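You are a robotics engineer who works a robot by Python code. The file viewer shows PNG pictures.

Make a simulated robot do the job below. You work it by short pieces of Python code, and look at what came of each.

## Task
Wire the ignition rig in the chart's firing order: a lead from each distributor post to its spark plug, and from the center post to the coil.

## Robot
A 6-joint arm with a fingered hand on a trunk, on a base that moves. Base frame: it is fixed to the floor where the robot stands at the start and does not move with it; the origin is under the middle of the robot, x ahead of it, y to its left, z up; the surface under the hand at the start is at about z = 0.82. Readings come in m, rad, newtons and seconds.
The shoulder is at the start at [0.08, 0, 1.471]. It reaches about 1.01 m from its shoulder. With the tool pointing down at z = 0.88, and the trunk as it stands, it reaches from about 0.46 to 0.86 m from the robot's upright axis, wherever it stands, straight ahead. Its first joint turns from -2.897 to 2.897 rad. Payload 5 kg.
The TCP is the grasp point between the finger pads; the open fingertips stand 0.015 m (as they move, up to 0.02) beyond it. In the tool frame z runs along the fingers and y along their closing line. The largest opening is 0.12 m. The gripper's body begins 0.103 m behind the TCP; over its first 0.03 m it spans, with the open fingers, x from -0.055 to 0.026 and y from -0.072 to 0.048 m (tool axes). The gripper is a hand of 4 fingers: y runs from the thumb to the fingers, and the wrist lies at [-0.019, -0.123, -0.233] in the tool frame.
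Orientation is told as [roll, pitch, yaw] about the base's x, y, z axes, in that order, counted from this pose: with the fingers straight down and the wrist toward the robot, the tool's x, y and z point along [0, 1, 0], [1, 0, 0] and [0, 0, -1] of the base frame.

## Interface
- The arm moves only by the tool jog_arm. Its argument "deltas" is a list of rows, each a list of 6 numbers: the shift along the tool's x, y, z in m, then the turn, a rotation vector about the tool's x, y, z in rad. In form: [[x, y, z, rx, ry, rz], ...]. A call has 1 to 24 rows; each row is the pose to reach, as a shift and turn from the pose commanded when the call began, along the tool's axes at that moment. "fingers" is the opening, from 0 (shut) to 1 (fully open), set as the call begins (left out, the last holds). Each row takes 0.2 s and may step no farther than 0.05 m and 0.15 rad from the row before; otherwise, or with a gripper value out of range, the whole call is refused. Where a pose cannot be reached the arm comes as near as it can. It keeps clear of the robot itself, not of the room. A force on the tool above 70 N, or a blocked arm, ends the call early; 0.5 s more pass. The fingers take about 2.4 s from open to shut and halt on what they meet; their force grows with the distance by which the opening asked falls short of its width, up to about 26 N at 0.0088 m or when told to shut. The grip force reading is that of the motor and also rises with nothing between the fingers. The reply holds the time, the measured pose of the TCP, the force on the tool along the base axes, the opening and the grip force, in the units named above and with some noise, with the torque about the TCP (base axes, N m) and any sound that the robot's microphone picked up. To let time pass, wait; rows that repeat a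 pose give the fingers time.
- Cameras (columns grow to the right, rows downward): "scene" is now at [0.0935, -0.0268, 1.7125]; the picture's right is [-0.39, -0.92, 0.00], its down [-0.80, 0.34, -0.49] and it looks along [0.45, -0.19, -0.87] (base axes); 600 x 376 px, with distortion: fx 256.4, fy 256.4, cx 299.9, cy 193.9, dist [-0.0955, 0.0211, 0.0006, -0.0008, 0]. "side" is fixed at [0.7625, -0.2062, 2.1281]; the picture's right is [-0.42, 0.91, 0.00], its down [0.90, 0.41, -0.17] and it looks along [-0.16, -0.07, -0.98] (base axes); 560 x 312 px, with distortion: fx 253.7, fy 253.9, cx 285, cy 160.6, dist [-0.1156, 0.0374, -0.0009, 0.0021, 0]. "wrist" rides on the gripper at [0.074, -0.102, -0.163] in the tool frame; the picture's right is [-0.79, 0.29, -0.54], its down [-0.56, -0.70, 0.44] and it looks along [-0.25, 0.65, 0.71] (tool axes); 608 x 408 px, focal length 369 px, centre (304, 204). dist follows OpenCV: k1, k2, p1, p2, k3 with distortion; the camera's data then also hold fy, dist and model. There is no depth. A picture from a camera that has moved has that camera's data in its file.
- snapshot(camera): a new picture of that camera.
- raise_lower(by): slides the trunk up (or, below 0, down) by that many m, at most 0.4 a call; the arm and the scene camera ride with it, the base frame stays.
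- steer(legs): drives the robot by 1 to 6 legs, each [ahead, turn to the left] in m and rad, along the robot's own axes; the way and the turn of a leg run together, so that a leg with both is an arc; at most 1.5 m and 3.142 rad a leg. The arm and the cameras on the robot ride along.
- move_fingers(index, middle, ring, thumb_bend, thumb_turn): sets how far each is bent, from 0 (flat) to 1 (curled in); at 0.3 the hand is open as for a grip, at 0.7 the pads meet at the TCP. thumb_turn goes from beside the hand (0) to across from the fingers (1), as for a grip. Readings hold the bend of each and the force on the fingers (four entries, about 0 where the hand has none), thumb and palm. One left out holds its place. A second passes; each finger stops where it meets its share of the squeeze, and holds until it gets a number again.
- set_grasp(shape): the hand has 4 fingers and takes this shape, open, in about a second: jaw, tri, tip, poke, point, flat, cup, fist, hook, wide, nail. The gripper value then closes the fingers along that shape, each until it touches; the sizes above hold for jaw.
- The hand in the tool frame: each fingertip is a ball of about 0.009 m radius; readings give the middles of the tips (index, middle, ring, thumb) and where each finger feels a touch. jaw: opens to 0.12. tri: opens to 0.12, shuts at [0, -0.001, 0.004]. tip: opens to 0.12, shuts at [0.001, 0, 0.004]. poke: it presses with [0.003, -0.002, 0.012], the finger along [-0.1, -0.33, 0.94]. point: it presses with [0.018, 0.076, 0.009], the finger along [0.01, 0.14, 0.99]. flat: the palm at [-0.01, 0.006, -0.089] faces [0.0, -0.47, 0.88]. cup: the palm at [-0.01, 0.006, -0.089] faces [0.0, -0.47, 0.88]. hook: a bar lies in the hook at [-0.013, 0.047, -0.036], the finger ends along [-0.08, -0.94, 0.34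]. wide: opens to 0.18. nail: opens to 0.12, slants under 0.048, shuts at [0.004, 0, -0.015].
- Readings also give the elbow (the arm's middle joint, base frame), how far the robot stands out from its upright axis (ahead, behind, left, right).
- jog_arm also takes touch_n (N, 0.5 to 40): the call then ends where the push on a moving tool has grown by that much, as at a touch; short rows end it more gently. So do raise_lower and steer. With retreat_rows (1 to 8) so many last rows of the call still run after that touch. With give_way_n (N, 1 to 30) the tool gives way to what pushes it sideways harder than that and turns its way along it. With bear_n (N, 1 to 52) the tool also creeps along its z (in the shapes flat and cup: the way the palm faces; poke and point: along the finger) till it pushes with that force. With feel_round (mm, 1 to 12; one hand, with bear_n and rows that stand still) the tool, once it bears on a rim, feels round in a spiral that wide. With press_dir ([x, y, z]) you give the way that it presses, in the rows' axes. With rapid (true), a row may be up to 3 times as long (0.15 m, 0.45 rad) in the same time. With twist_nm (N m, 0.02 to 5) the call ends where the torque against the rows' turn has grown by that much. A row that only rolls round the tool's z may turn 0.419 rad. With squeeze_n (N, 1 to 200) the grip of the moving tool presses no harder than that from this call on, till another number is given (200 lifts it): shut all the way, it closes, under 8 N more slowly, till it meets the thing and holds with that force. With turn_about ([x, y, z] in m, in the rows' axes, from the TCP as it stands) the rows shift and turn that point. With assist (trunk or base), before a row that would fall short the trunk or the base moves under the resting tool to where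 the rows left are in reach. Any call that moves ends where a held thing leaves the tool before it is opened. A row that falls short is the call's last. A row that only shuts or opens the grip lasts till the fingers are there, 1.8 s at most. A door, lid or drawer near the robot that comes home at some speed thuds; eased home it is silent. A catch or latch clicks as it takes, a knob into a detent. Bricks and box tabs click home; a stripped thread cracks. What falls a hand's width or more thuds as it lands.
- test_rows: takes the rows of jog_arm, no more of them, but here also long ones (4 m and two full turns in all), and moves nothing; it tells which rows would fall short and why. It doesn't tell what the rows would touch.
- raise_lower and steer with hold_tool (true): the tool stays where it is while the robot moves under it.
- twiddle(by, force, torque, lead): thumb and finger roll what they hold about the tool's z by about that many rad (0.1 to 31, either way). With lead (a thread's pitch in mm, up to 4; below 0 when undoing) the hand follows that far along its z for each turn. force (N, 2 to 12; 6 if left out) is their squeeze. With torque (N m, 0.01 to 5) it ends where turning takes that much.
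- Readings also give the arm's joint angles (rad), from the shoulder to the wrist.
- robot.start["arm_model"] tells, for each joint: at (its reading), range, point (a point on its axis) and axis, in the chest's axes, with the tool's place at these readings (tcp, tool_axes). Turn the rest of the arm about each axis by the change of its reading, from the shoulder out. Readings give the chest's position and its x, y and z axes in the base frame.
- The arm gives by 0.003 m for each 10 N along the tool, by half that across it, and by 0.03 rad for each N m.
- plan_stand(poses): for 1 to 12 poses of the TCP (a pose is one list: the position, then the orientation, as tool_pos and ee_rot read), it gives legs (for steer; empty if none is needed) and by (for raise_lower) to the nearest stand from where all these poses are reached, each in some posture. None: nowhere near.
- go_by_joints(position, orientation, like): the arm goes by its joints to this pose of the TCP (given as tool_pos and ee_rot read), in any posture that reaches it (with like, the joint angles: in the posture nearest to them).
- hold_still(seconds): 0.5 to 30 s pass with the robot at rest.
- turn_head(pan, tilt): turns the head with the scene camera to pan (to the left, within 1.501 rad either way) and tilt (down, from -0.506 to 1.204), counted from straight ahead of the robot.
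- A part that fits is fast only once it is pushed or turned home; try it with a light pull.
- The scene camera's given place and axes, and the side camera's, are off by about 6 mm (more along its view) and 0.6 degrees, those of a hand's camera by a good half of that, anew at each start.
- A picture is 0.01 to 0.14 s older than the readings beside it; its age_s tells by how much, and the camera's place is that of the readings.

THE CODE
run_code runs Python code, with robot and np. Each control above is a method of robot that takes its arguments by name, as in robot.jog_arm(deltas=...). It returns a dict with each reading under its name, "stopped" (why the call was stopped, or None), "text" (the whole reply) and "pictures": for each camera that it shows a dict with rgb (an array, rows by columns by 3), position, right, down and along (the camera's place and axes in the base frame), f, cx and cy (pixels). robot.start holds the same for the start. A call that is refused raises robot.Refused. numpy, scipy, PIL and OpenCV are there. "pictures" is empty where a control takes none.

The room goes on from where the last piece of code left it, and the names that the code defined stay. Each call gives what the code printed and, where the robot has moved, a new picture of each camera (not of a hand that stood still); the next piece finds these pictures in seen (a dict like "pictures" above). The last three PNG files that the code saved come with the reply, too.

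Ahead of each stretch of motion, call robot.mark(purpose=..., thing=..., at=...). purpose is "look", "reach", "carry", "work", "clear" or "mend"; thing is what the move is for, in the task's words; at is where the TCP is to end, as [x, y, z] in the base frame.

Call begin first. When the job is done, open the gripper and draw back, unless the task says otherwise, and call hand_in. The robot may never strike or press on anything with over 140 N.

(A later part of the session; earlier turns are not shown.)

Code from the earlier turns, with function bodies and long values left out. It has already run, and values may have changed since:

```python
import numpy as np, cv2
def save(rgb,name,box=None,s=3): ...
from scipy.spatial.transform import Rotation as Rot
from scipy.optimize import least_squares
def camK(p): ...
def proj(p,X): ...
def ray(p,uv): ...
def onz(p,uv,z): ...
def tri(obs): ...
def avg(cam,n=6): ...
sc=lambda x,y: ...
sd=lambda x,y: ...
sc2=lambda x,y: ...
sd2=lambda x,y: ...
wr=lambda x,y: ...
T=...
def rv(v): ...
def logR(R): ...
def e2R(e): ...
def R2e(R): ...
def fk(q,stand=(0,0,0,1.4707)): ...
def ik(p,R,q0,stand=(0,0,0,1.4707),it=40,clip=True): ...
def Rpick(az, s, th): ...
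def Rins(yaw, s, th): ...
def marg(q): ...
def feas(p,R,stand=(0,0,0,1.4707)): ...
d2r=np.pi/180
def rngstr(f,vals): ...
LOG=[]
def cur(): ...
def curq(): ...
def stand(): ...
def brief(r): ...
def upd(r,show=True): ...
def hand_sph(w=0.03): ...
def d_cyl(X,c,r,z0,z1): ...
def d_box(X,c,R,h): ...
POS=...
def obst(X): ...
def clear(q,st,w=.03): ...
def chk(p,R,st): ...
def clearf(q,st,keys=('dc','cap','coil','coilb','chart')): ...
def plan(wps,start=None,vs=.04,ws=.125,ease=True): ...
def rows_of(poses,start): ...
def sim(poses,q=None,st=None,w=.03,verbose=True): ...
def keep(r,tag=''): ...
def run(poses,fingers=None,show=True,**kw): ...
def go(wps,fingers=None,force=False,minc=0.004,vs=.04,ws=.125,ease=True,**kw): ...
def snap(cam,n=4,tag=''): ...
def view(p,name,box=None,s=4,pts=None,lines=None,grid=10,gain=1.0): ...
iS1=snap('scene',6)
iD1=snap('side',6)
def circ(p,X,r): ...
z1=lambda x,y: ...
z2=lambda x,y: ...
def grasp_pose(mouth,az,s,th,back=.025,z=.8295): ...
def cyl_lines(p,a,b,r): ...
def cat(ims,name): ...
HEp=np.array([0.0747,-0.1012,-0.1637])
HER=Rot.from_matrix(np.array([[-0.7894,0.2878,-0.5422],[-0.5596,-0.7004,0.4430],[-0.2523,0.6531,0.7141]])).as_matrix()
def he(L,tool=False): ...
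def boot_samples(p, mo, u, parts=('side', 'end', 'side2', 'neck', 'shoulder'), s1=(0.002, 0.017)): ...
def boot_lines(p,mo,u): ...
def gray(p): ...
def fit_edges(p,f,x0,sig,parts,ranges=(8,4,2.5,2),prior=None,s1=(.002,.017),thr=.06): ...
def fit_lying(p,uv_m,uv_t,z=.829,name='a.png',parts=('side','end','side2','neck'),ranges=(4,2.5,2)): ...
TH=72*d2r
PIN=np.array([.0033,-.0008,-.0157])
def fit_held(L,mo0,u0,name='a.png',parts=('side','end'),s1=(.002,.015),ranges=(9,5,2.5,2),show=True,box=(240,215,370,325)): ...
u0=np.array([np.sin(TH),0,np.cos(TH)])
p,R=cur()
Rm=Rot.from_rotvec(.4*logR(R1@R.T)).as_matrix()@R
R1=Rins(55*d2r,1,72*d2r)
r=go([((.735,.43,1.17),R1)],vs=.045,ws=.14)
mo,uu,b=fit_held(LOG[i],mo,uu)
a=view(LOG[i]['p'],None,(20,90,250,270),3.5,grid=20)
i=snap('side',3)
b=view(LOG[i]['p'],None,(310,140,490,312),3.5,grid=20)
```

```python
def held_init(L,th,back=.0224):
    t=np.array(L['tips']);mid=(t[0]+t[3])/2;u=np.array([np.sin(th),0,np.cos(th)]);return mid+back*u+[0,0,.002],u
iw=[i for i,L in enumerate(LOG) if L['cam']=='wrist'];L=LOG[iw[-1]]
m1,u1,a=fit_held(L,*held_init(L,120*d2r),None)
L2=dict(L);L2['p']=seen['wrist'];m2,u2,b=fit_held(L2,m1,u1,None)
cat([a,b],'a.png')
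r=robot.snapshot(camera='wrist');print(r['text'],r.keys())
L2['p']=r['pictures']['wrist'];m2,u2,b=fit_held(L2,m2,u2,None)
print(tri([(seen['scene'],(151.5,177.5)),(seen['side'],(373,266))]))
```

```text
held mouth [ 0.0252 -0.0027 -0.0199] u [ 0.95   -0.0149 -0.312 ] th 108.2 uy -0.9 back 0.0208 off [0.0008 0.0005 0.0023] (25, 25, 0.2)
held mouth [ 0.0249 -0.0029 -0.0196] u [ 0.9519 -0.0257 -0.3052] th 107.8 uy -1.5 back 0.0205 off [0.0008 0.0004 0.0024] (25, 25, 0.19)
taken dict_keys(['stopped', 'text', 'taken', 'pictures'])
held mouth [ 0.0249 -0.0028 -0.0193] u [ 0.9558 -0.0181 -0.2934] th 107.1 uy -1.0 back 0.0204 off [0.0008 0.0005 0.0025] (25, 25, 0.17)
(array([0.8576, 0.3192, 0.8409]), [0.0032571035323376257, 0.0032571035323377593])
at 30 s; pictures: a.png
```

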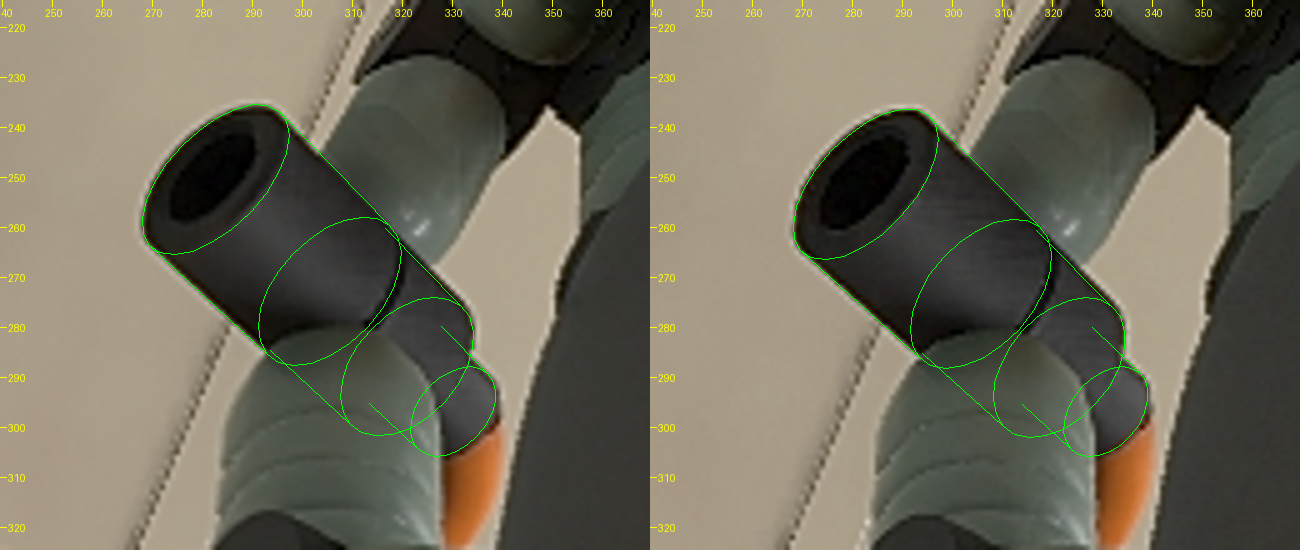

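```python
def hand_sph(w=0.03):
    return np.array([[0.006,w/2+.028,-.03,.011],[.008,.055,-.055,.013],[.01,.03,-.1,.016],[.003,-w/2-.03,-.03,.012],[0,-.055,-.06,.016],[0,-.045,-.1,.022],
    [-.014,.025,-.048,.013],[-.036,.025,-.055,.013],[-.033,-.006,-.07,.01],[-.035,.02,-.11,.028],[.005,.02,-.11,.025],[-.03,-.04,-.125,.032],[0,-.04,-.125,.03],
    [-.019,-.05,-.14,.04],[-.019,-.081,-.177,.044],[-.019,-.123,-.233,.062],[.078,-.11,-.173,.024],[.04,-.095,-.175,.016]])
PINC=np.array([.0043,-.003,-.0155])
def pin_pose(c,R): return (np.array(c,float)-R@PINC,R)
for yaw in (15,30,45):
  for th in (72,85):
    print(yaw,th,chk(*pin_pose((.466,.236,.915),Rins(yaw*d2r,1,th*d2r)),stand()))
r=go([pin_pose((.62,.42,1.08),Rins(35*d2r,1,72*d2r)),pin_pose((.50,.37,1.01),Rins(22*d2r,1,72*d2r))],fingers=0,squeeze_n=200)
print(r['fingertips'],r['finger forces'])
i=snap('wrist',3,'toP3a');mo,uu,b=fit_held(LOG[i],m2,u2)
view(LOG[i]['p'],'b.png',None,2.3,grid=20,gain=1.2)
```

```text
15 72 (array([-1.07,  0.2 ,  1.26, -1.31, -1.68,  0.33]), np.float64(0.33), (0.019, 'p1', 'tIP'))
15 85 (array([-1.09,  0.28,  1.01, -1.45, -1.73,  0.35]), np.float64(0.28), (0.009, 'table', 'cam'))
30 72 (array([-1.09,  0.04,  1.46, -1.33, -1.45,  0.23]), np.float64(0.55), (0.02, 'p1', 'tMCP'))
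30 85 (array([-1.12,  0.1 ,  1.25, -1.51, -1.51,  0.27]), np.float64(0.5), (0.01, 'p1', 'tMCP'))
45 72 (array([-1.07, -0.11,  1.62, -1.32, -1.18,  0.15]), np.float64(0.82), (0.021, 'p1', 'tMCP'))
45 85 (array([-1.11, -0.07,  1.44, -1.56, -1.24,  0.24]), np.float64(0.76), (0.011, 'p1', 'tMCP'))
rows 9 bad [] margin 0.34 jump 0.14 clear (0.143, 'table', 'cam', 8) qend [-1.14  0.47  1.14 -1.32 -1.66  0.18]
t 32.3 stop None p [0.5088, 0.3578, 1.0099] e [-1.25, 0.0, 0.388] F [0.4, -0.4, 0.2] w 0.0075 g 26.0 q [-1.141, 0.471, 0.0, 1.138, -1.319, -1.662, 0.18] h 1.4704
   | touch: [[0.0036, 0.0051, -0.0137], -, -, [0.0043, -0.0106, -0.0161]]
   | joints allow a turn about the tool's z of: [0.698, -1.92]
[[0.0062, 0.0111, -0.014], [-0.0114, -0.0029, -0.0683], [-0.0327, -0.0045, -0.0783], [0.0026, -0.0163, -0.017]] [24.2, 0.1, 0.1, 0.0, 23.6, 0.0]
held mouth [ 0.0255 -0.0036 -0.0199] u [ 0.9486 -0.0674 -0.3091] th 108.0 uy -3.9 back 0.0215 off [0.0007 0.0004 0.0022] (25, 25, 0.21)
at 32 s; pictures: scene, wrist, side, a.png, b.png
```

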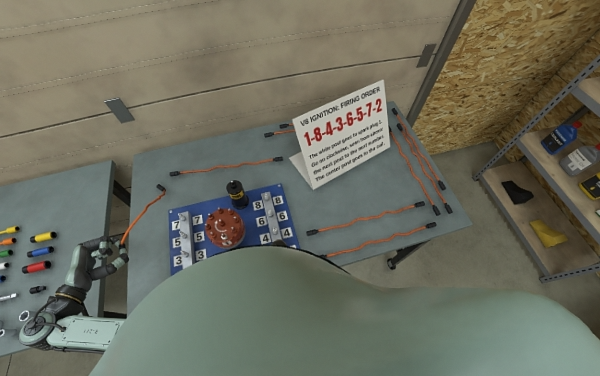

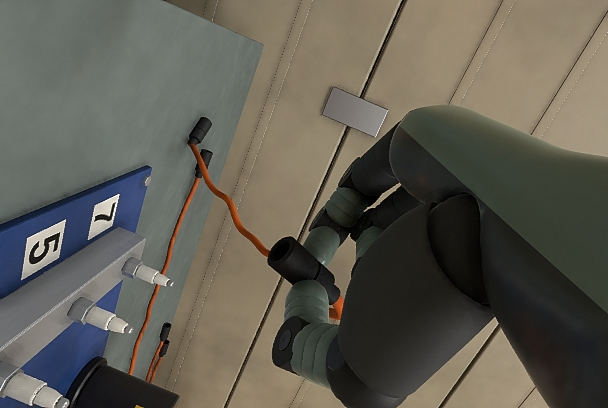

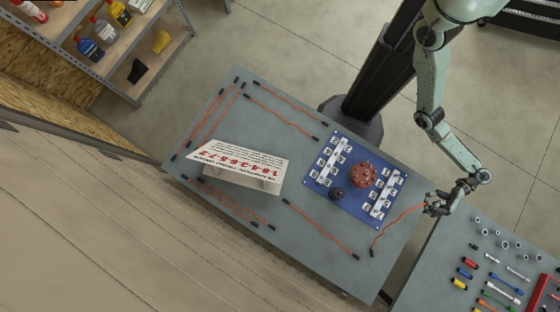

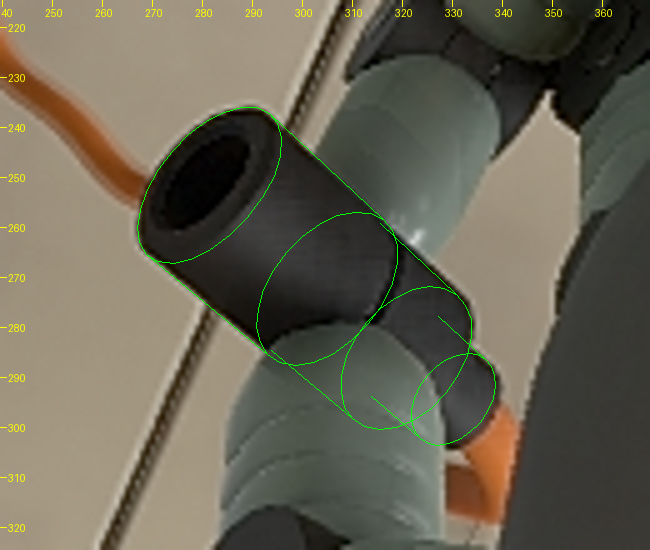

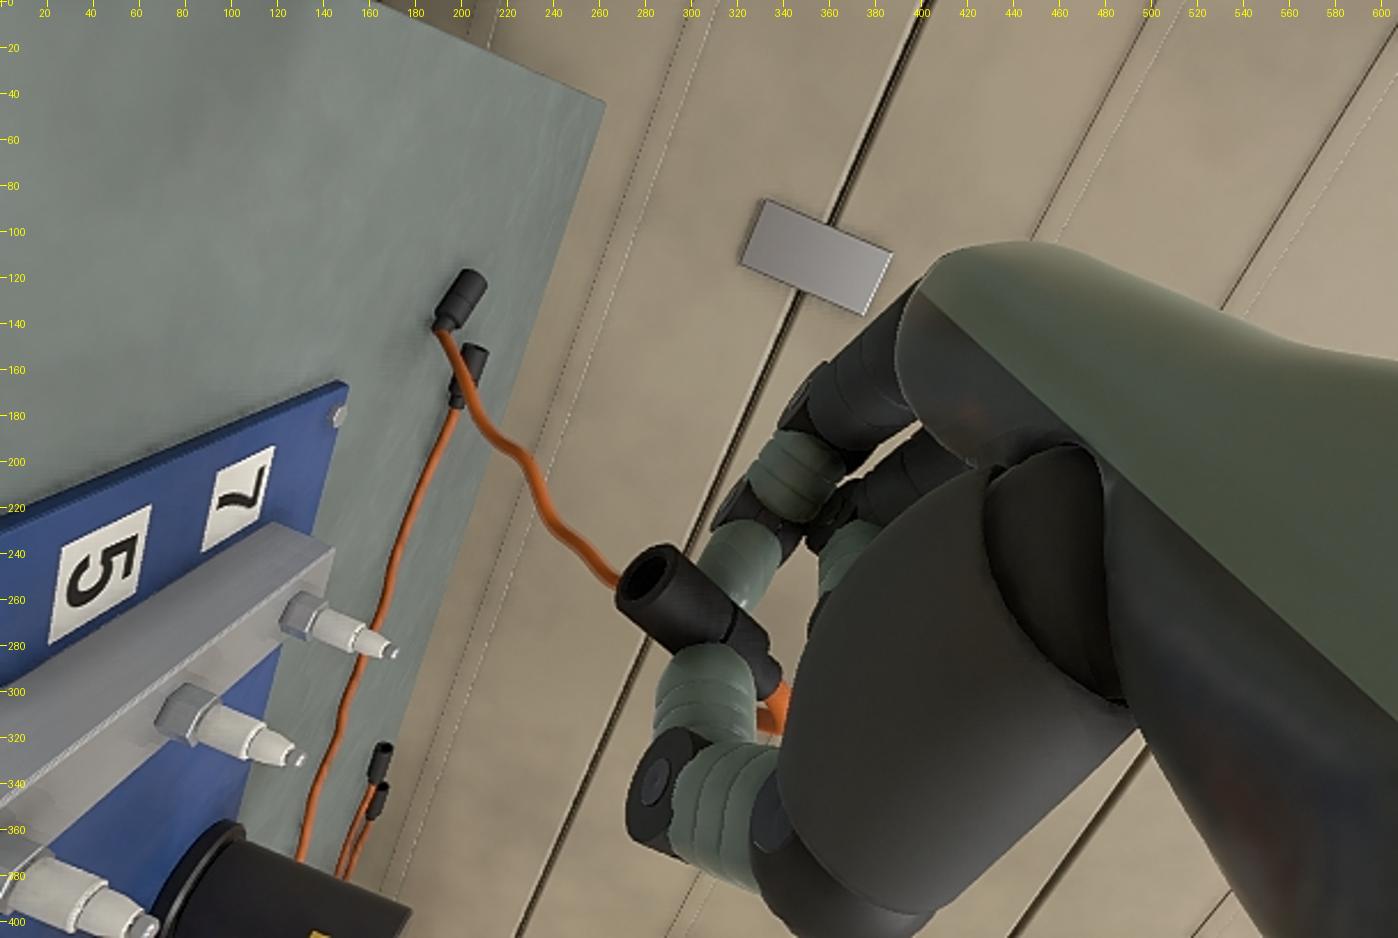

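```python
iP=len(LOG)-1;L=LOG[iP];p=he(L)
print(L['tR'].T@(camK(L['p'])[3]-L['tp']))
view(p,'a.png',(0,245,190,408),7,gain=1.0)
for k,uv in {'p7':(171.5,283.5),'p5':(131.5,330),'p3':(66,402)}.items():
    print(k,tri([(p,uv),T[k][1]]),tri([(p,uv),T[k][0]]))
print('screw7',tri([(p,(146.5,179.5)),(he(LOG[6]),(251,403))]),tri([(L['p'],(146.5,179.5)),(LOG[6]['p'],(251,403))]))
print('corner',tri([(p,(262.5,44)),(he(LOG[5]),(240,89.5)),(he(LOG[6]),(224.5,23))]),tri([(L['p'],(262.5,44)),(LOG[5]['p'],(240,89.5)),(LOG[6]['p'],(224.5,23))]))
```

```text
[ 0.0742 -0.1022 -0.1621]
p7 (array([0.6108, 0.2124, 0.9073]), [0.0022865370128638887, 0.0022865370128639117]) (array([0.6037, 0.2217, 0.9095]), [0.0010312228462054955, 0.0010312228462055065])
p5 (array([0.5405, 0.2212, 0.908 ]), [0.002648982395832259, 0.0026489823958321932]) (array([0.5347, 0.2308, 0.91  ]), [0.001863966143245333, 0.0018639661432454013])
p3 (array([0.4696, 0.232 , 0.9079]), [0.003143904231075508, 0.0031439042310755644]) (array([0.4668, 0.2398, 0.9088]), [0.002537477449549733, 0.0025374774495494274])
screw7 (array([0.6788, 0.269 , 0.8322]), [0.0006775471975134886, 0.0006775471975134251]) (array([0.678 , 0.2669, 0.8317]), [0.0007017235596530524, 0.0007017235596534049])
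corner (array([1.0515, 0.3909, 0.816 ]), [0.0023235322783639214, 0.0012921953026286616, 0.0010471405581128242]) (array([1.0462, 0.3883, 0.8178]), [0.0005042406662142735, 0.001034186498458466, 0.0013623047616175322])
at 32 s; pictures: a.png
```

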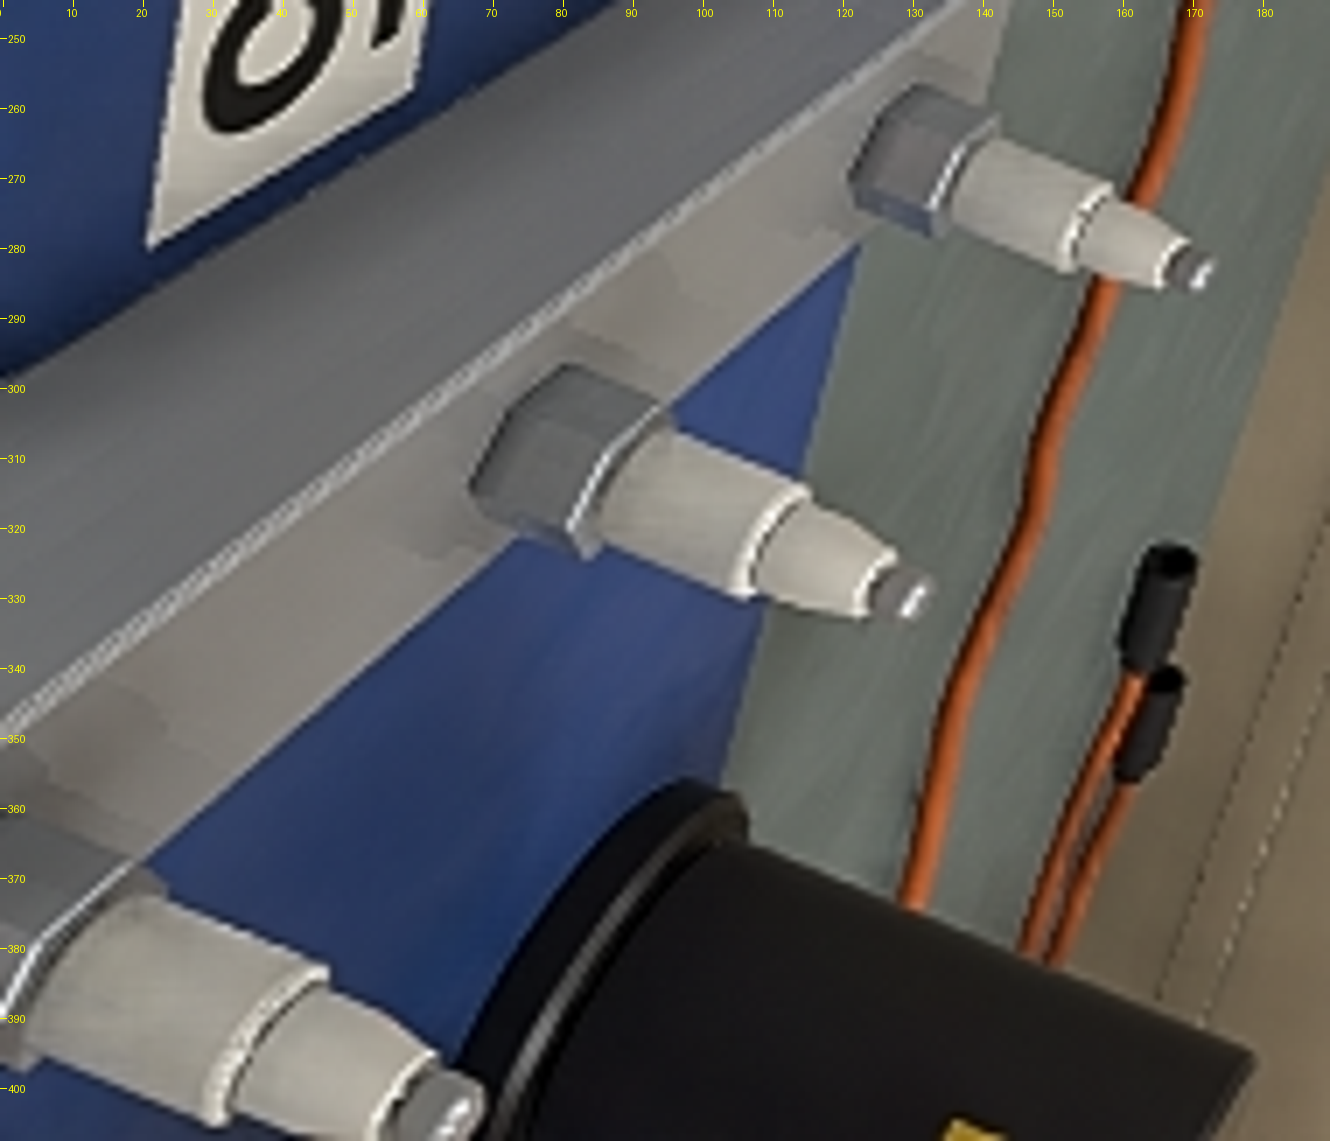

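```python
for k in ('p1','p3','p5','p7','p2','p4','p6','p8'): POS[k][2]=.908
P3=np.array([.468,.235,.908])
R1=Rins(10*d2r,1,82*d2r)
def mouth_pose(X,R,mo): return (np.array(X,float)-R@mo,R)
print(chk(*pin_pose((.468,.235,.912),R1),stand()))
r=go([mouth_pose(P3+[0,.03,.04],R1,mo),mouth_pose(P3+[0,0,.015],R1,mo)],vs=.03)
i=snap('wrist',3,'aboveP3');mo,uu,b=fit_held(LOG[i],mo,uu);iQ=i
view(LOG[i]['p'],'b.png',None,2.3,grid=20,gain=1.2)
print(LOG[i]['tR'].T@(camK(LOG[i]['p'])[3]-LOG[i]['tp']))
```

```text
(array([-1.07,  0.33,  0.96, -1.39, -1.77,  0.4 ]), np.float64(0.24), (0.008, 'p1', 'tMCP'))
rows 7 bad [] margin 0.2 jump 0.04 clear (0.032, 'p1', 'tMCP', 6) qend [-1.06  0.28  1.14 -1.42 -1.78  0.27]
t 34.3 stop None p [0.4738, 0.2108, 0.9435] e [-1.433, -0.001, 0.172] F [0.5, -0.3, -1.0] w 0.0075 g 26.3 q [-1.058, 0.271, 0.0, 1.134, -1.419, -1.782, 0.279] h 1.4704
   | touch: [[0.0041, 0.0058, -0.013], -, -, [0.0049, -0.0104, -0.016]]
   | joints allow a turn about the tool's z of: [0.524, -1.396]
held mouth [ 0.0256 -0.004  -0.0195] u [ 0.9494 -0.0858 -0.3022] th 107.7 uy -4.9 back 0.0214 off [0.0008 0.0004 0.0025] (24, 25, 0.24)
[ 0.0719 -0.1015 -0.1633]
at 35 s; pictures: scene, wrist, side, a.png, b.png
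```

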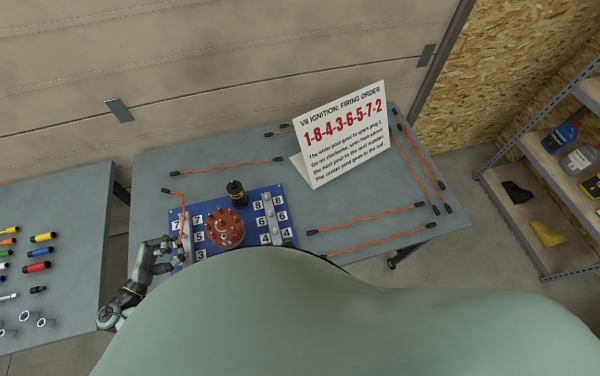

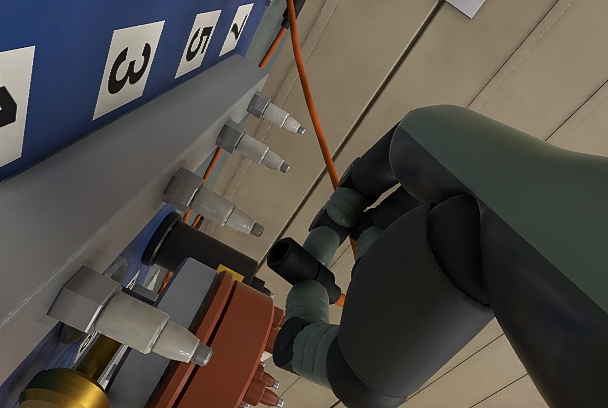

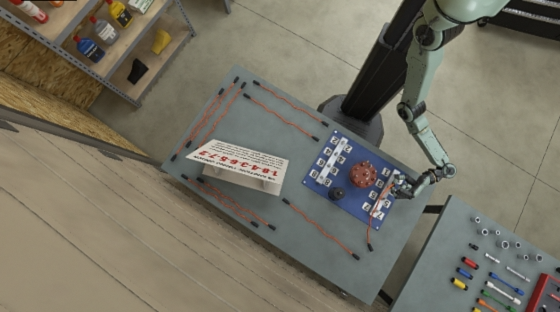

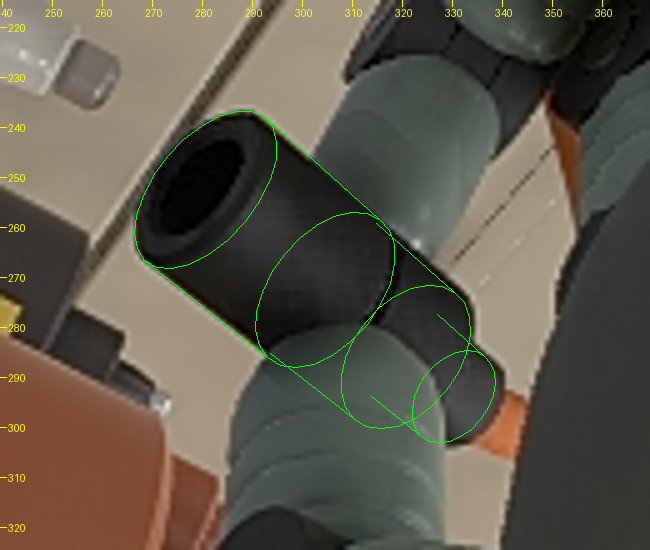

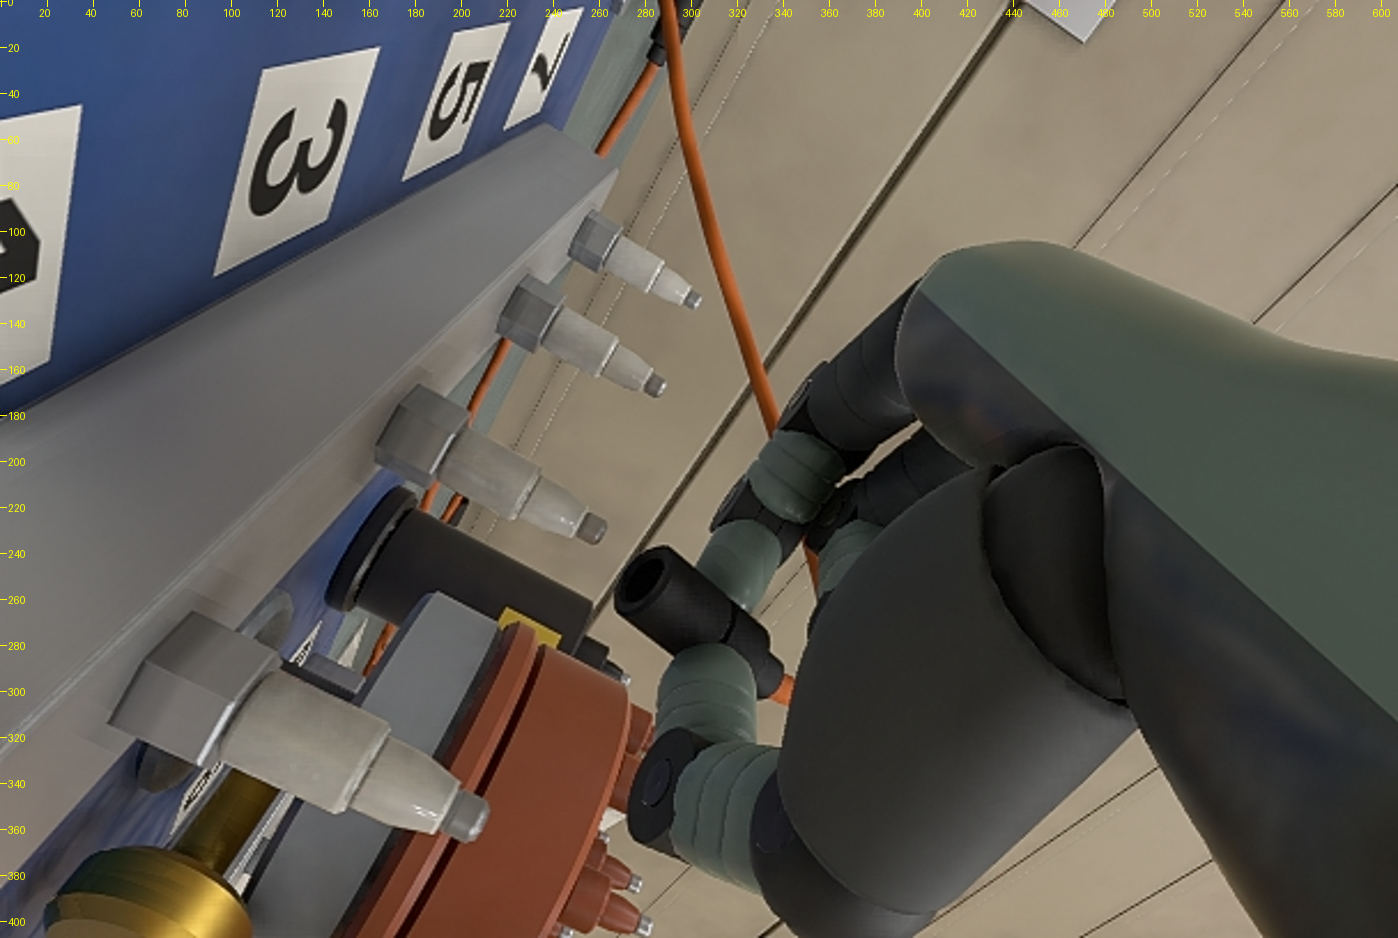

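```python
L=LOG[iQ]
a=view(L['p'],None,(235,115,315,245),7,grid=5);b=view(L['p'],None,(180,280,300,408),7,grid=5);cat([a,b],'a.png')
```

```text
at 35 s; pictures: a.png
```

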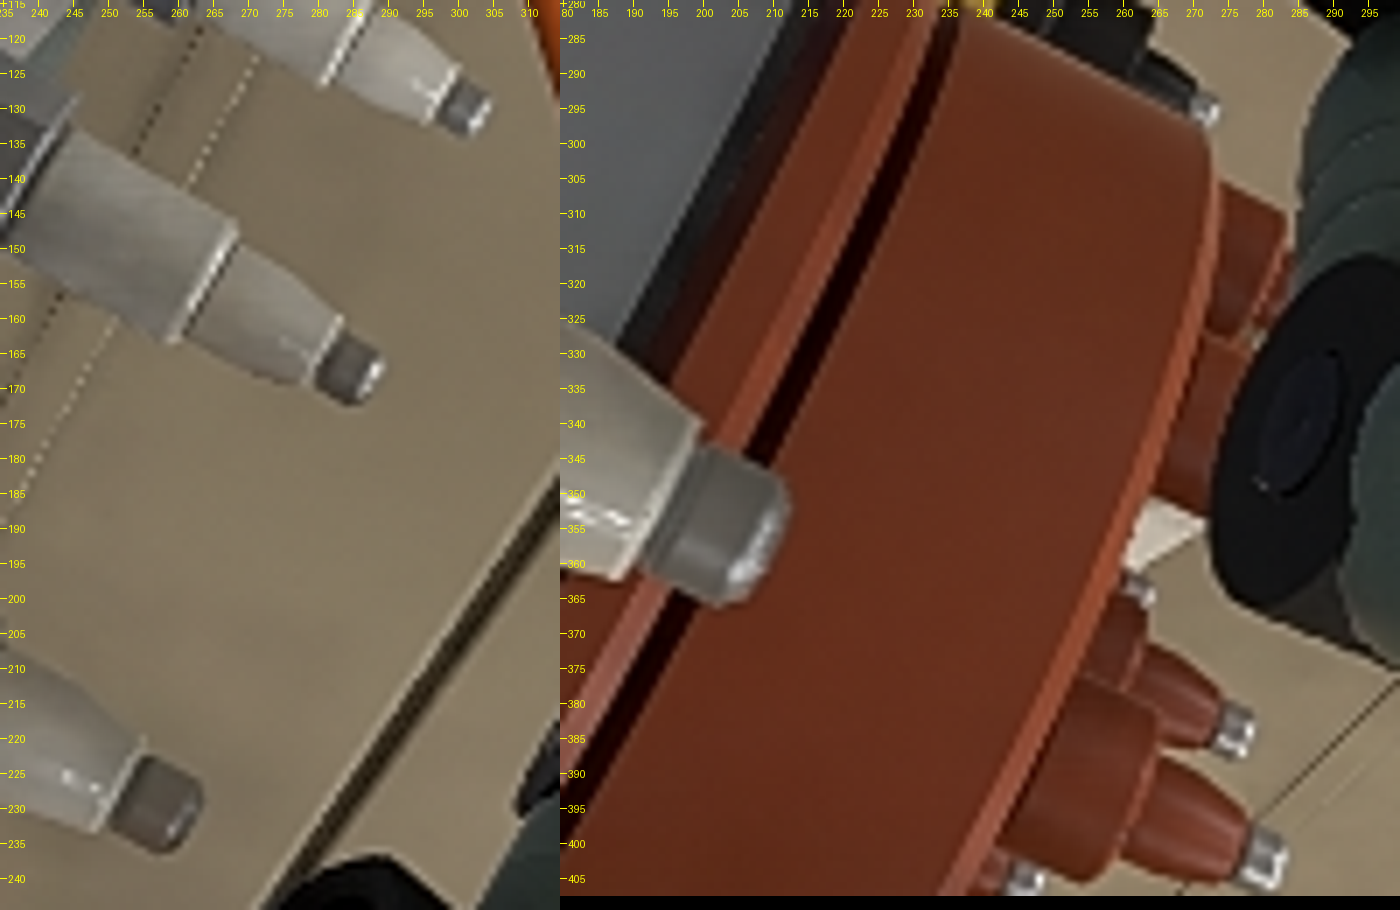

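```python
DN=['d1','d8','d4','d3','d6','d5','d7','d2']  # clockwise from the white post
def rig(x):
    cx,cy,yaw,pitch,half,zp,dx,dy,dr,ph,zd,zc,kx,ky,kz=x[:15];Rz=rv([0,0,yaw]);o={}
    for j in range(4):
        o['p%d'%(2*j+1)]=np.r_[cx,cy,zp]+Rz@[(j-1.5)*pitch,half,0];o['p%d'%(2*j+2)]=np.r_[cx,cy,zp]+Rz@[(j-1.5)*pitch+x[15],-half,0]
    for j,k in enumerate(DN):
        a=ph-j*np.pi/4;o[k]=np.array([dx+dr*np.cos(a),dy+dr*np.sin(a),zd])
    o['dc']=np.array([dx,dy,zc]);o['coil']=np.array([kx,ky,kz]);return o
xr0=np.array([.483,.075,-7.3*d2r,.071,.158,.9055,.479,.074,.046,172.5*d2r,.981,.985,.61,.001,.979,0.]);sr=np.array([.02,.02,.1,.01,.02,.02,.02,.02,.01,.2,.02,.02,.02,.02,.02,.003])
print({k:proj(LOG[iQ]['p'],v)[0].round(0) for k,v in rig(xr0).items() if k[0]!='p'})
OBS=[]
def ob(i,d,sg=.4):
    for k,uv in d.items():OBS.append((i,k,np.array(uv,float),sg))
ob(iQ,{'p7':(301,129.7),'p5':(284.3,167.3),'p3':(256.6,229.2),'p1':(201.8,354.4),'coil':(271.3,295.2)})
ob(iP,{'p7':(169.6,282.9),'p5':(128.2,328.8),'p3':(62,401.5)});ob(iP,{'s7':(146.5,179.5),'corner':(262.5,44)},.7)
ob(2,{'coil':(214,311.6),'d3':(4.5,367),'d6':(69,376.6)},.6);ob(2,{'Am':(11.9,124.6)},.6)
ob(5,{'corner':(240,89.5),'Am':(254.5,329.9)},.7);ob(6,{'corner':(224.5,23),'s7':(251,403),'Am':(253,276.3)},.7)
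ob(0,{'p7':sc2(152,352),'p5':sc2(160,497),'p3':sc2(170,652),'d8':sc2(410,507),'d4':sc2(366,436),'d3':sc2(391,355),'d6':sc2(468,306),'d5':sc2(555,318),'d2':sc2(577,463),'dc':sc2(478,402),'s7':sc2(85,332),'s8':sc2(953,124)},.4)
ob(iS1,{'coil':z1(404,127),'dc':z1(275,551),'d6':z1(260,423),'d5':z1(379,438),'d7':z1(441,526),'d2':z1(412,640),'s8':z1(925,173)},.4)
ob(iS1,{'p8':z1(778,265),'p6':z1(822,445),'p4':z1(872,640)},1.0)
ob(iD1,{'coil':z2(458,680),'dc':z2(722,487),'d6':z2(669,574),'d5':z2(617,506),'d2':z2(690,390),'d3':z2(741,585),'d4':z2(802,537),'d8':z2(810,464),'s8':z2(96,570),'s2':z2(406,68),'s1':z2(1112,504)},.4)
ob(iD1,{'p8':z2(272,524),'p6':z2(345,405),'p4':z2(415,290),'p2':z2(484,175)},.8)
ob(1,{'p7':sd2(790,828),'p5':sd2(853,713),'p3':sd2(918,600),'s7':sd2(787,970)},.6)
FREE={'s7':[.678,.268,.832],'s8':[.617,-.162,.832],'s2':[.3,-.125,.832],'s1':[.36,.308,.832],'corner':[1.046,.388,.82],'Am':[.742,.282,.829]}
ZP={'corner':(.82,.001),'Am':(.829,.001),'s8':(.832,.001),'s2':(.832,.001),'s1':(.832,.001),'s7':(.832,.002)}
def corr(p,c):
    R=np.array([p['right'],p['down'],p['along']]);q={k:v for k,v in p.items()}
    q['position']=np.array(p['position'])+R.T@c[:3];q['right'],q['down'],q['along']=rv(c[3:])@R;return q
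BA={}
def bundle(src='given',sp=.0007,sa=.002,show=True):
    wi=sorted({o[0] for o in OBS if LOG[o[0]]['cam']=='wrist'});fk_=list(FREE)
    n0=16;x0=np.r_[xr0,np.zeros(18),np.ravel([FREE[k] for k in fk_]),np.zeros(6*len(wi))]
    sg=np.r_[sr,[.006,.006,.012,.01,.01,.01]*2,[.002,.002,.004,.006,.006,.006],np.ones(3*len(fk_))*.05,([sp]*3+[sa]*3)*len(wi)]
    def unpack(x):
        P=rig(x);P.update({k:x[34+3*j:37+3*j] for j,k in enumerate(fk_)});cams={}
        for i in {o[0] for o in OBS}:
            L=LOG[i]
            if L['cam']=='wrist':
                j=34+3*len(fk_)+6*wi.index(i);cams[i]=corr(corr(L['p'] if src=='given' else he(L),x[28:34]),x[j:j+6])
            else:cams[i]=corr(L['p'],x[16:22] if L['cam']=='scene' else x[22:28])
        return P,cams
    def res(x):
        P,cams=unpack(x);e=[]
        for i in cams:
            oo=[o for o in OBS if o[0]==i];dz=0 if LOG[i]['cam']=='wrist' else .0015
            e.append(((proj(cams[i],[P[o[1]]+[0,0,dz*(o[1] not in FREE)] for o in oo])-[o[2] for o in oo])/np.array([o[3] for o in oo])[:,None]).ravel())
        return np.r_[np.concatenate(e),(x-x0)/sg,[(P[k][2]-v[0])/v[1] for k,v in ZP.items()]]
    s=least_squares(res,x0,x_scale=sg,loss='soft_l1',f_scale=2);x=s.x;P,cams=unpack(x)
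    if show:
        print(src,'cost',round(s.cost,1),'n',len(OBS),'rig',x[:16]);print(' scene',x[16:22],'side',x[22:28],'wrist',x[28:34])
        for j,i in enumerate(wi):print('  ',i,x[34+3*len(fk_)+6*j:][:6])
        print(' worst',sorted([(round(float(np.linalg.norm(proj(cams[o[0]],P[o[1]])[0]-o[2])),1),o[0],o[1]) for o in OBS])[-5:])
    return dict(P=P,cams=cams,x=x)
for src in ('given','he'):
    BA[src]=B=bundle(src)
    c=B['cams'][iQ];K,d,Rc,C=camK(c);Xc=Rc@(B['P']['p3']-C);Xt=HER.T@Xc+HEp
    print(' p3',B['P']['p3'],'in tool',Xt,'world rel mouth',LOG[iQ]['tR']@(Xt-mo))
```

```text
{'d1': array([247., 444.]), 'd8': array([272., 405.]), 'd4': array([290., 354.]), 'd3': array([289., 329.]), 'd6': array([275., 336.]), 'd5': array([256., 366.]), 'd7': array([240., 407.]), 'd2': array([234., 441.]), 'dc': array([267., 385.]), 'coil': array([270., 295.])}
given cost 18.2 n 60 rig [ 0.4814  0.0742 -0.1368  0.07    0.1573  0.906   0.4806  0.0744  0.0459  3.0033  0.985   0.9925  0.6096  0.0018  0.9794  0.0025]
 scene [ 0.     -0.0054 -0.0002  0.0037 -0.0056 -0.0052] side [-0.0005 -0.0002 -0.0002  0.0024 -0.0022  0.0015] wrist [-0.0008 -0.0009 -0.0018  0.0024 -0.0002 -0.0007]
   2 [-0.0002  0.0001 -0.0005  0.0007  0.0008 -0.0001]
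   5 [ 0.     -0.0001 -0.0001 -0.0005 -0.0004 -0.0005]
   6 [ 0.      0.0003 -0.0001  0.0007  0.0009  0.0012]
   21 [ 0.0006 -0.0003  0.0001 -0.0009 -0.0016 -0.0005]
   22 [-0.0006 -0.0002  0.0005  0.0003  0.0003 -0.0002]
 worst [(0.6, 21, 'corner'), (0.8, 3, 'p6'), (0.9, 4, 'p4'), (1.1, 4, 'p2'), (1.2, 3, 'p8')]
 p3 [0.4681 0.2348 0.906 ] in tool [ 0.041  -0.0004 -0.0193] world rel mouth [ 0.0032  0.0025 -0.0153]
he cost 15.2 n 60 rig [ 0.481   0.0748 -0.1375  0.0701  0.1573  0.9051  0.4794  0.075   0.0459  3.004   0.985   0.9925  0.6088  0.0021  0.9789  0.002 ]
 scene [-0.0005 -0.0037 -0.0006  0.0033 -0.0061 -0.0063] side [-0.0001 -0.0008 -0.0009  0.002  -0.0025  0.0004] wrist [-0.0001 -0.0001 -0.0018  0.0036  0.0033 -0.0015]
   2 [ 0.0001  0.0001 -0.0001  0.0005 -0.0006 -0.    ]
   5 [-0.0003 -0.0001  0.     -0.      0.0006 -0.0004]
   6 [ 0.0002  0.0001 -0.0003 -0.0006  0.0006  0.0008]
   21 [-0.0001 -0.     -0.0001  0.0007  0.0004 -0.0006]
   22 [ 0.0002 -0.0001  0.0004 -0.0002 -0.0006  0.0001]
 worst [(0.7, 21, 'corner'), (0.8, 3, 'p6'), (0.9, 4, 'p4'), (1.0, 4, 'p2'), (1.2, 3, 'p8')]
 p3 [0.4679 0.2354 0.9051] in tool [ 0.0409 -0.0003 -0.019 ] world rel mouth [ 0.0034  0.0023 -0.0153]
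at 35 s; pictures: none, as the robot has not moved
```

```python
p,R=cur();rel=np.array([.0033,.0024,-.0153+.0025])
top=p+R@mo+rel;print('top',top)
robot.mark(purpose='work',thing='lead (boot onto spark plug 3)',at=(top-[0,0,.017]-R@PINC+[0,0,.0214]).tolist())
r=run([(p+[rel[0],rel[1],z],R) for z in(-.004,-.009,-.013,-.016,-.0188)],touch_n=4)
i=snap('wrist',2,'engage');m3,u3,b=fit_held(LOG[i],mo,uu)
```

```text
top [0.4693 0.235  0.9081]
t 36.0 stop None p [0.4781, 0.2124, 0.9263] e [-1.431, -0.003, 0.171] F [-0.7, 0.1, 0.3] w 0.0079 g 26.3 q [-1.054, 0.3, 0.0, 1.038, -1.407, -1.768, 0.347] h 1.4704
   | touch: [[0.0041, 0.0054, -0.0132], -, -, [0.0038, -0.0099, -0.0156]]
   | joints allow a turn about the tool's z of: [0.524, -1.745]
held mouth [ 0.0258 -0.0024 -0.0176] u [ 0.9822 -0.0105 -0.1876] th 100.8 uy -0.6 back 0.0212 off [0.0005 0.0005 0.0024] (21, 25, 0.22)
at 36 s; pictures: scene, wrist, side, a.png
```

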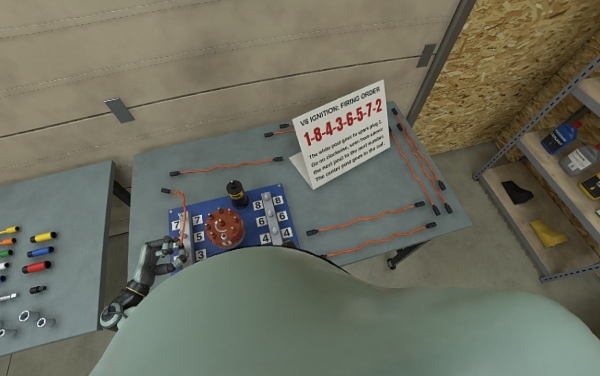

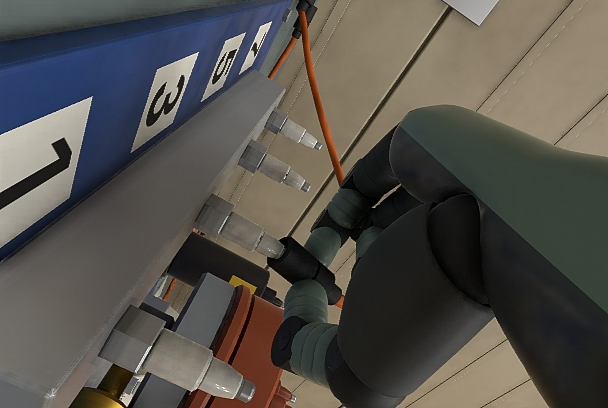

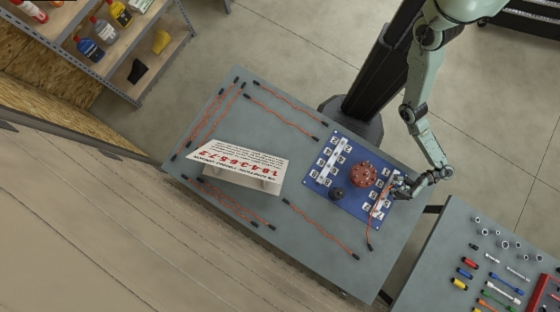

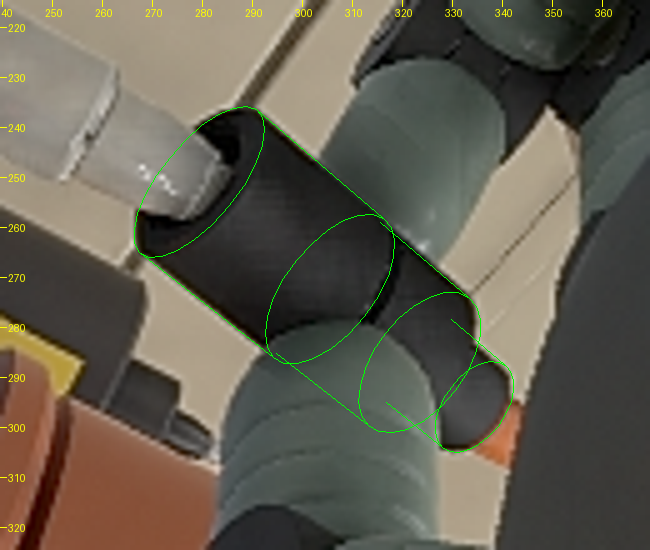

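```python
cp=mo-.0214*uu;print(cp)
p,R=cur();c0=p+R@cp;print('pinch',c0)
R2=Rins(10*d2r,1,80*d2r)
c1=np.r_[top[:2],top[2]-.0105+.0214]
poses=plan([mouth_pose(c0+(c1-c0)*[.6,.6,.3],R,cp),mouth_pose(c1,R2,cp)],vs=.003,ws=.02,ease=False);sim(poses)
r=run(poses,touch_n=10)
print(r['ft_torque'],r['finger forces'])
i=snap('wrist',2,'pivot');m3,u3,b=fit_held(LOG[i],*held_init(LOG[i],85*d2r,.0214))
```

```text
[ 0.0052 -0.0022 -0.013 ]
pinch [0.4736 0.2254 0.9229]
rows 4 bad [] margin 0.23 jump 0.01 clear (0.015, 'p1', 'tIP', 3) qend [-1.07  0.31  1.04 -1.38 -1.77  0.36]
t 37.6 stop None p [0.4736, 0.2206, 0.9213] e [-1.398, -0.003, 0.177] F [4.2, -2.9, 3.4] w 0.0069 g 26.0 q [-1.068, 0.305, 0.0, 1.04, -1.384, -1.77, 0.365] h 1.4706
   | touch: [[0.0052, 0.0059, -0.015], -, -, [0.0045, -0.0098, -0.0159]]
   | joints allow a turn about the tool's z of: [0.524, -2.094]
[-0.02, -0.07, -0.06] [26.2, 0.1, 0.0, 0.0, 22.4, 0.1]
held mouth [ 0.0258 -0.001  -0.0088] u [0.9867 0.0377 0.158 ] th 80.9 uy 2.2 back 0.0223 off [-0.0005  0.0005  0.0029] (22, 25, 0.21)
at 38 s; pictures: scene, wrist, side, a.png
```

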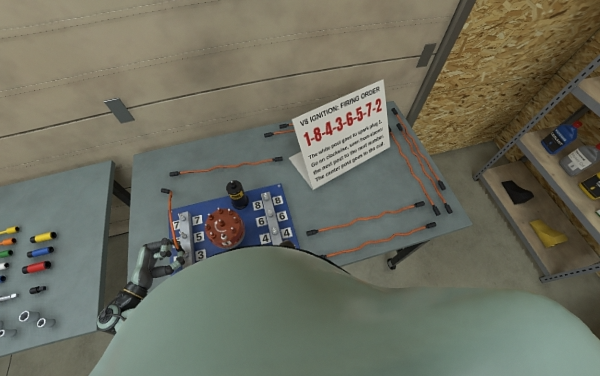

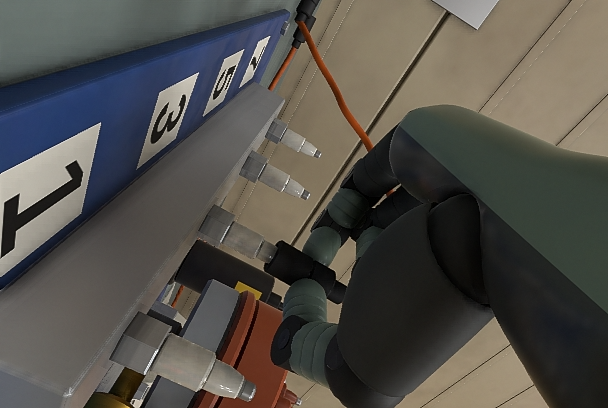

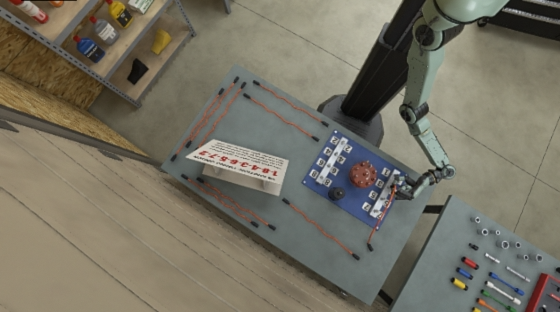

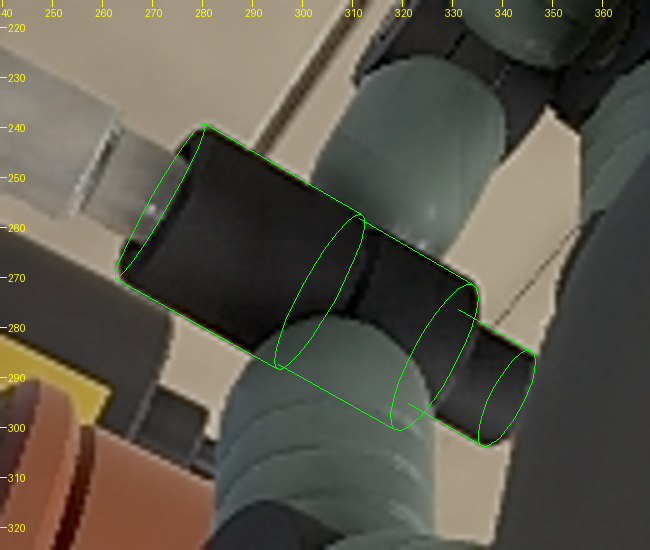

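```python
p,R=cur()
r=run([(p+[.0012,-.0008,z],R) for z in(-.002,-.004,-.006,-.008,-.010)],touch_n=18)
print(r['ft_torque'],r['finger forces'])
i=snap('wrist',2,'press');m3,u3,b=fit_held(LOG[i],m3,u3)
```

```text
t 39.2 stop None p [0.4765, 0.2208, 0.9148] e [-1.396, -0.005, 0.178] F [2.1, -2.3, 10.1] w 0.0069 g 25.7 q [-1.065, 0.318, 0.0, 0.998, -1.377, -1.759, 0.398] h 1.4707
   | touch: [[0.0051, 0.0065, -0.0151], -, -, [0.0026, -0.0098, -0.0155]]
   | joints allow a turn about the tool's z of: [0.524, -1.92]
   | heard: snap
[0.06, -0.01, -0.04] [25.2, 0.1, 0.0, 0.0, 23.9, 0.0]
held mouth [ 0.0241 -0.0028 -0.0087] u [ 0.9859 -0.0505  0.1597] th 80.8 uy -2.9 back 0.0211 off [-0.0006  0.0004  0.0039] (25, 25, 0.14)
at 39 s; pictures: scene, wrist, side, a.png
```

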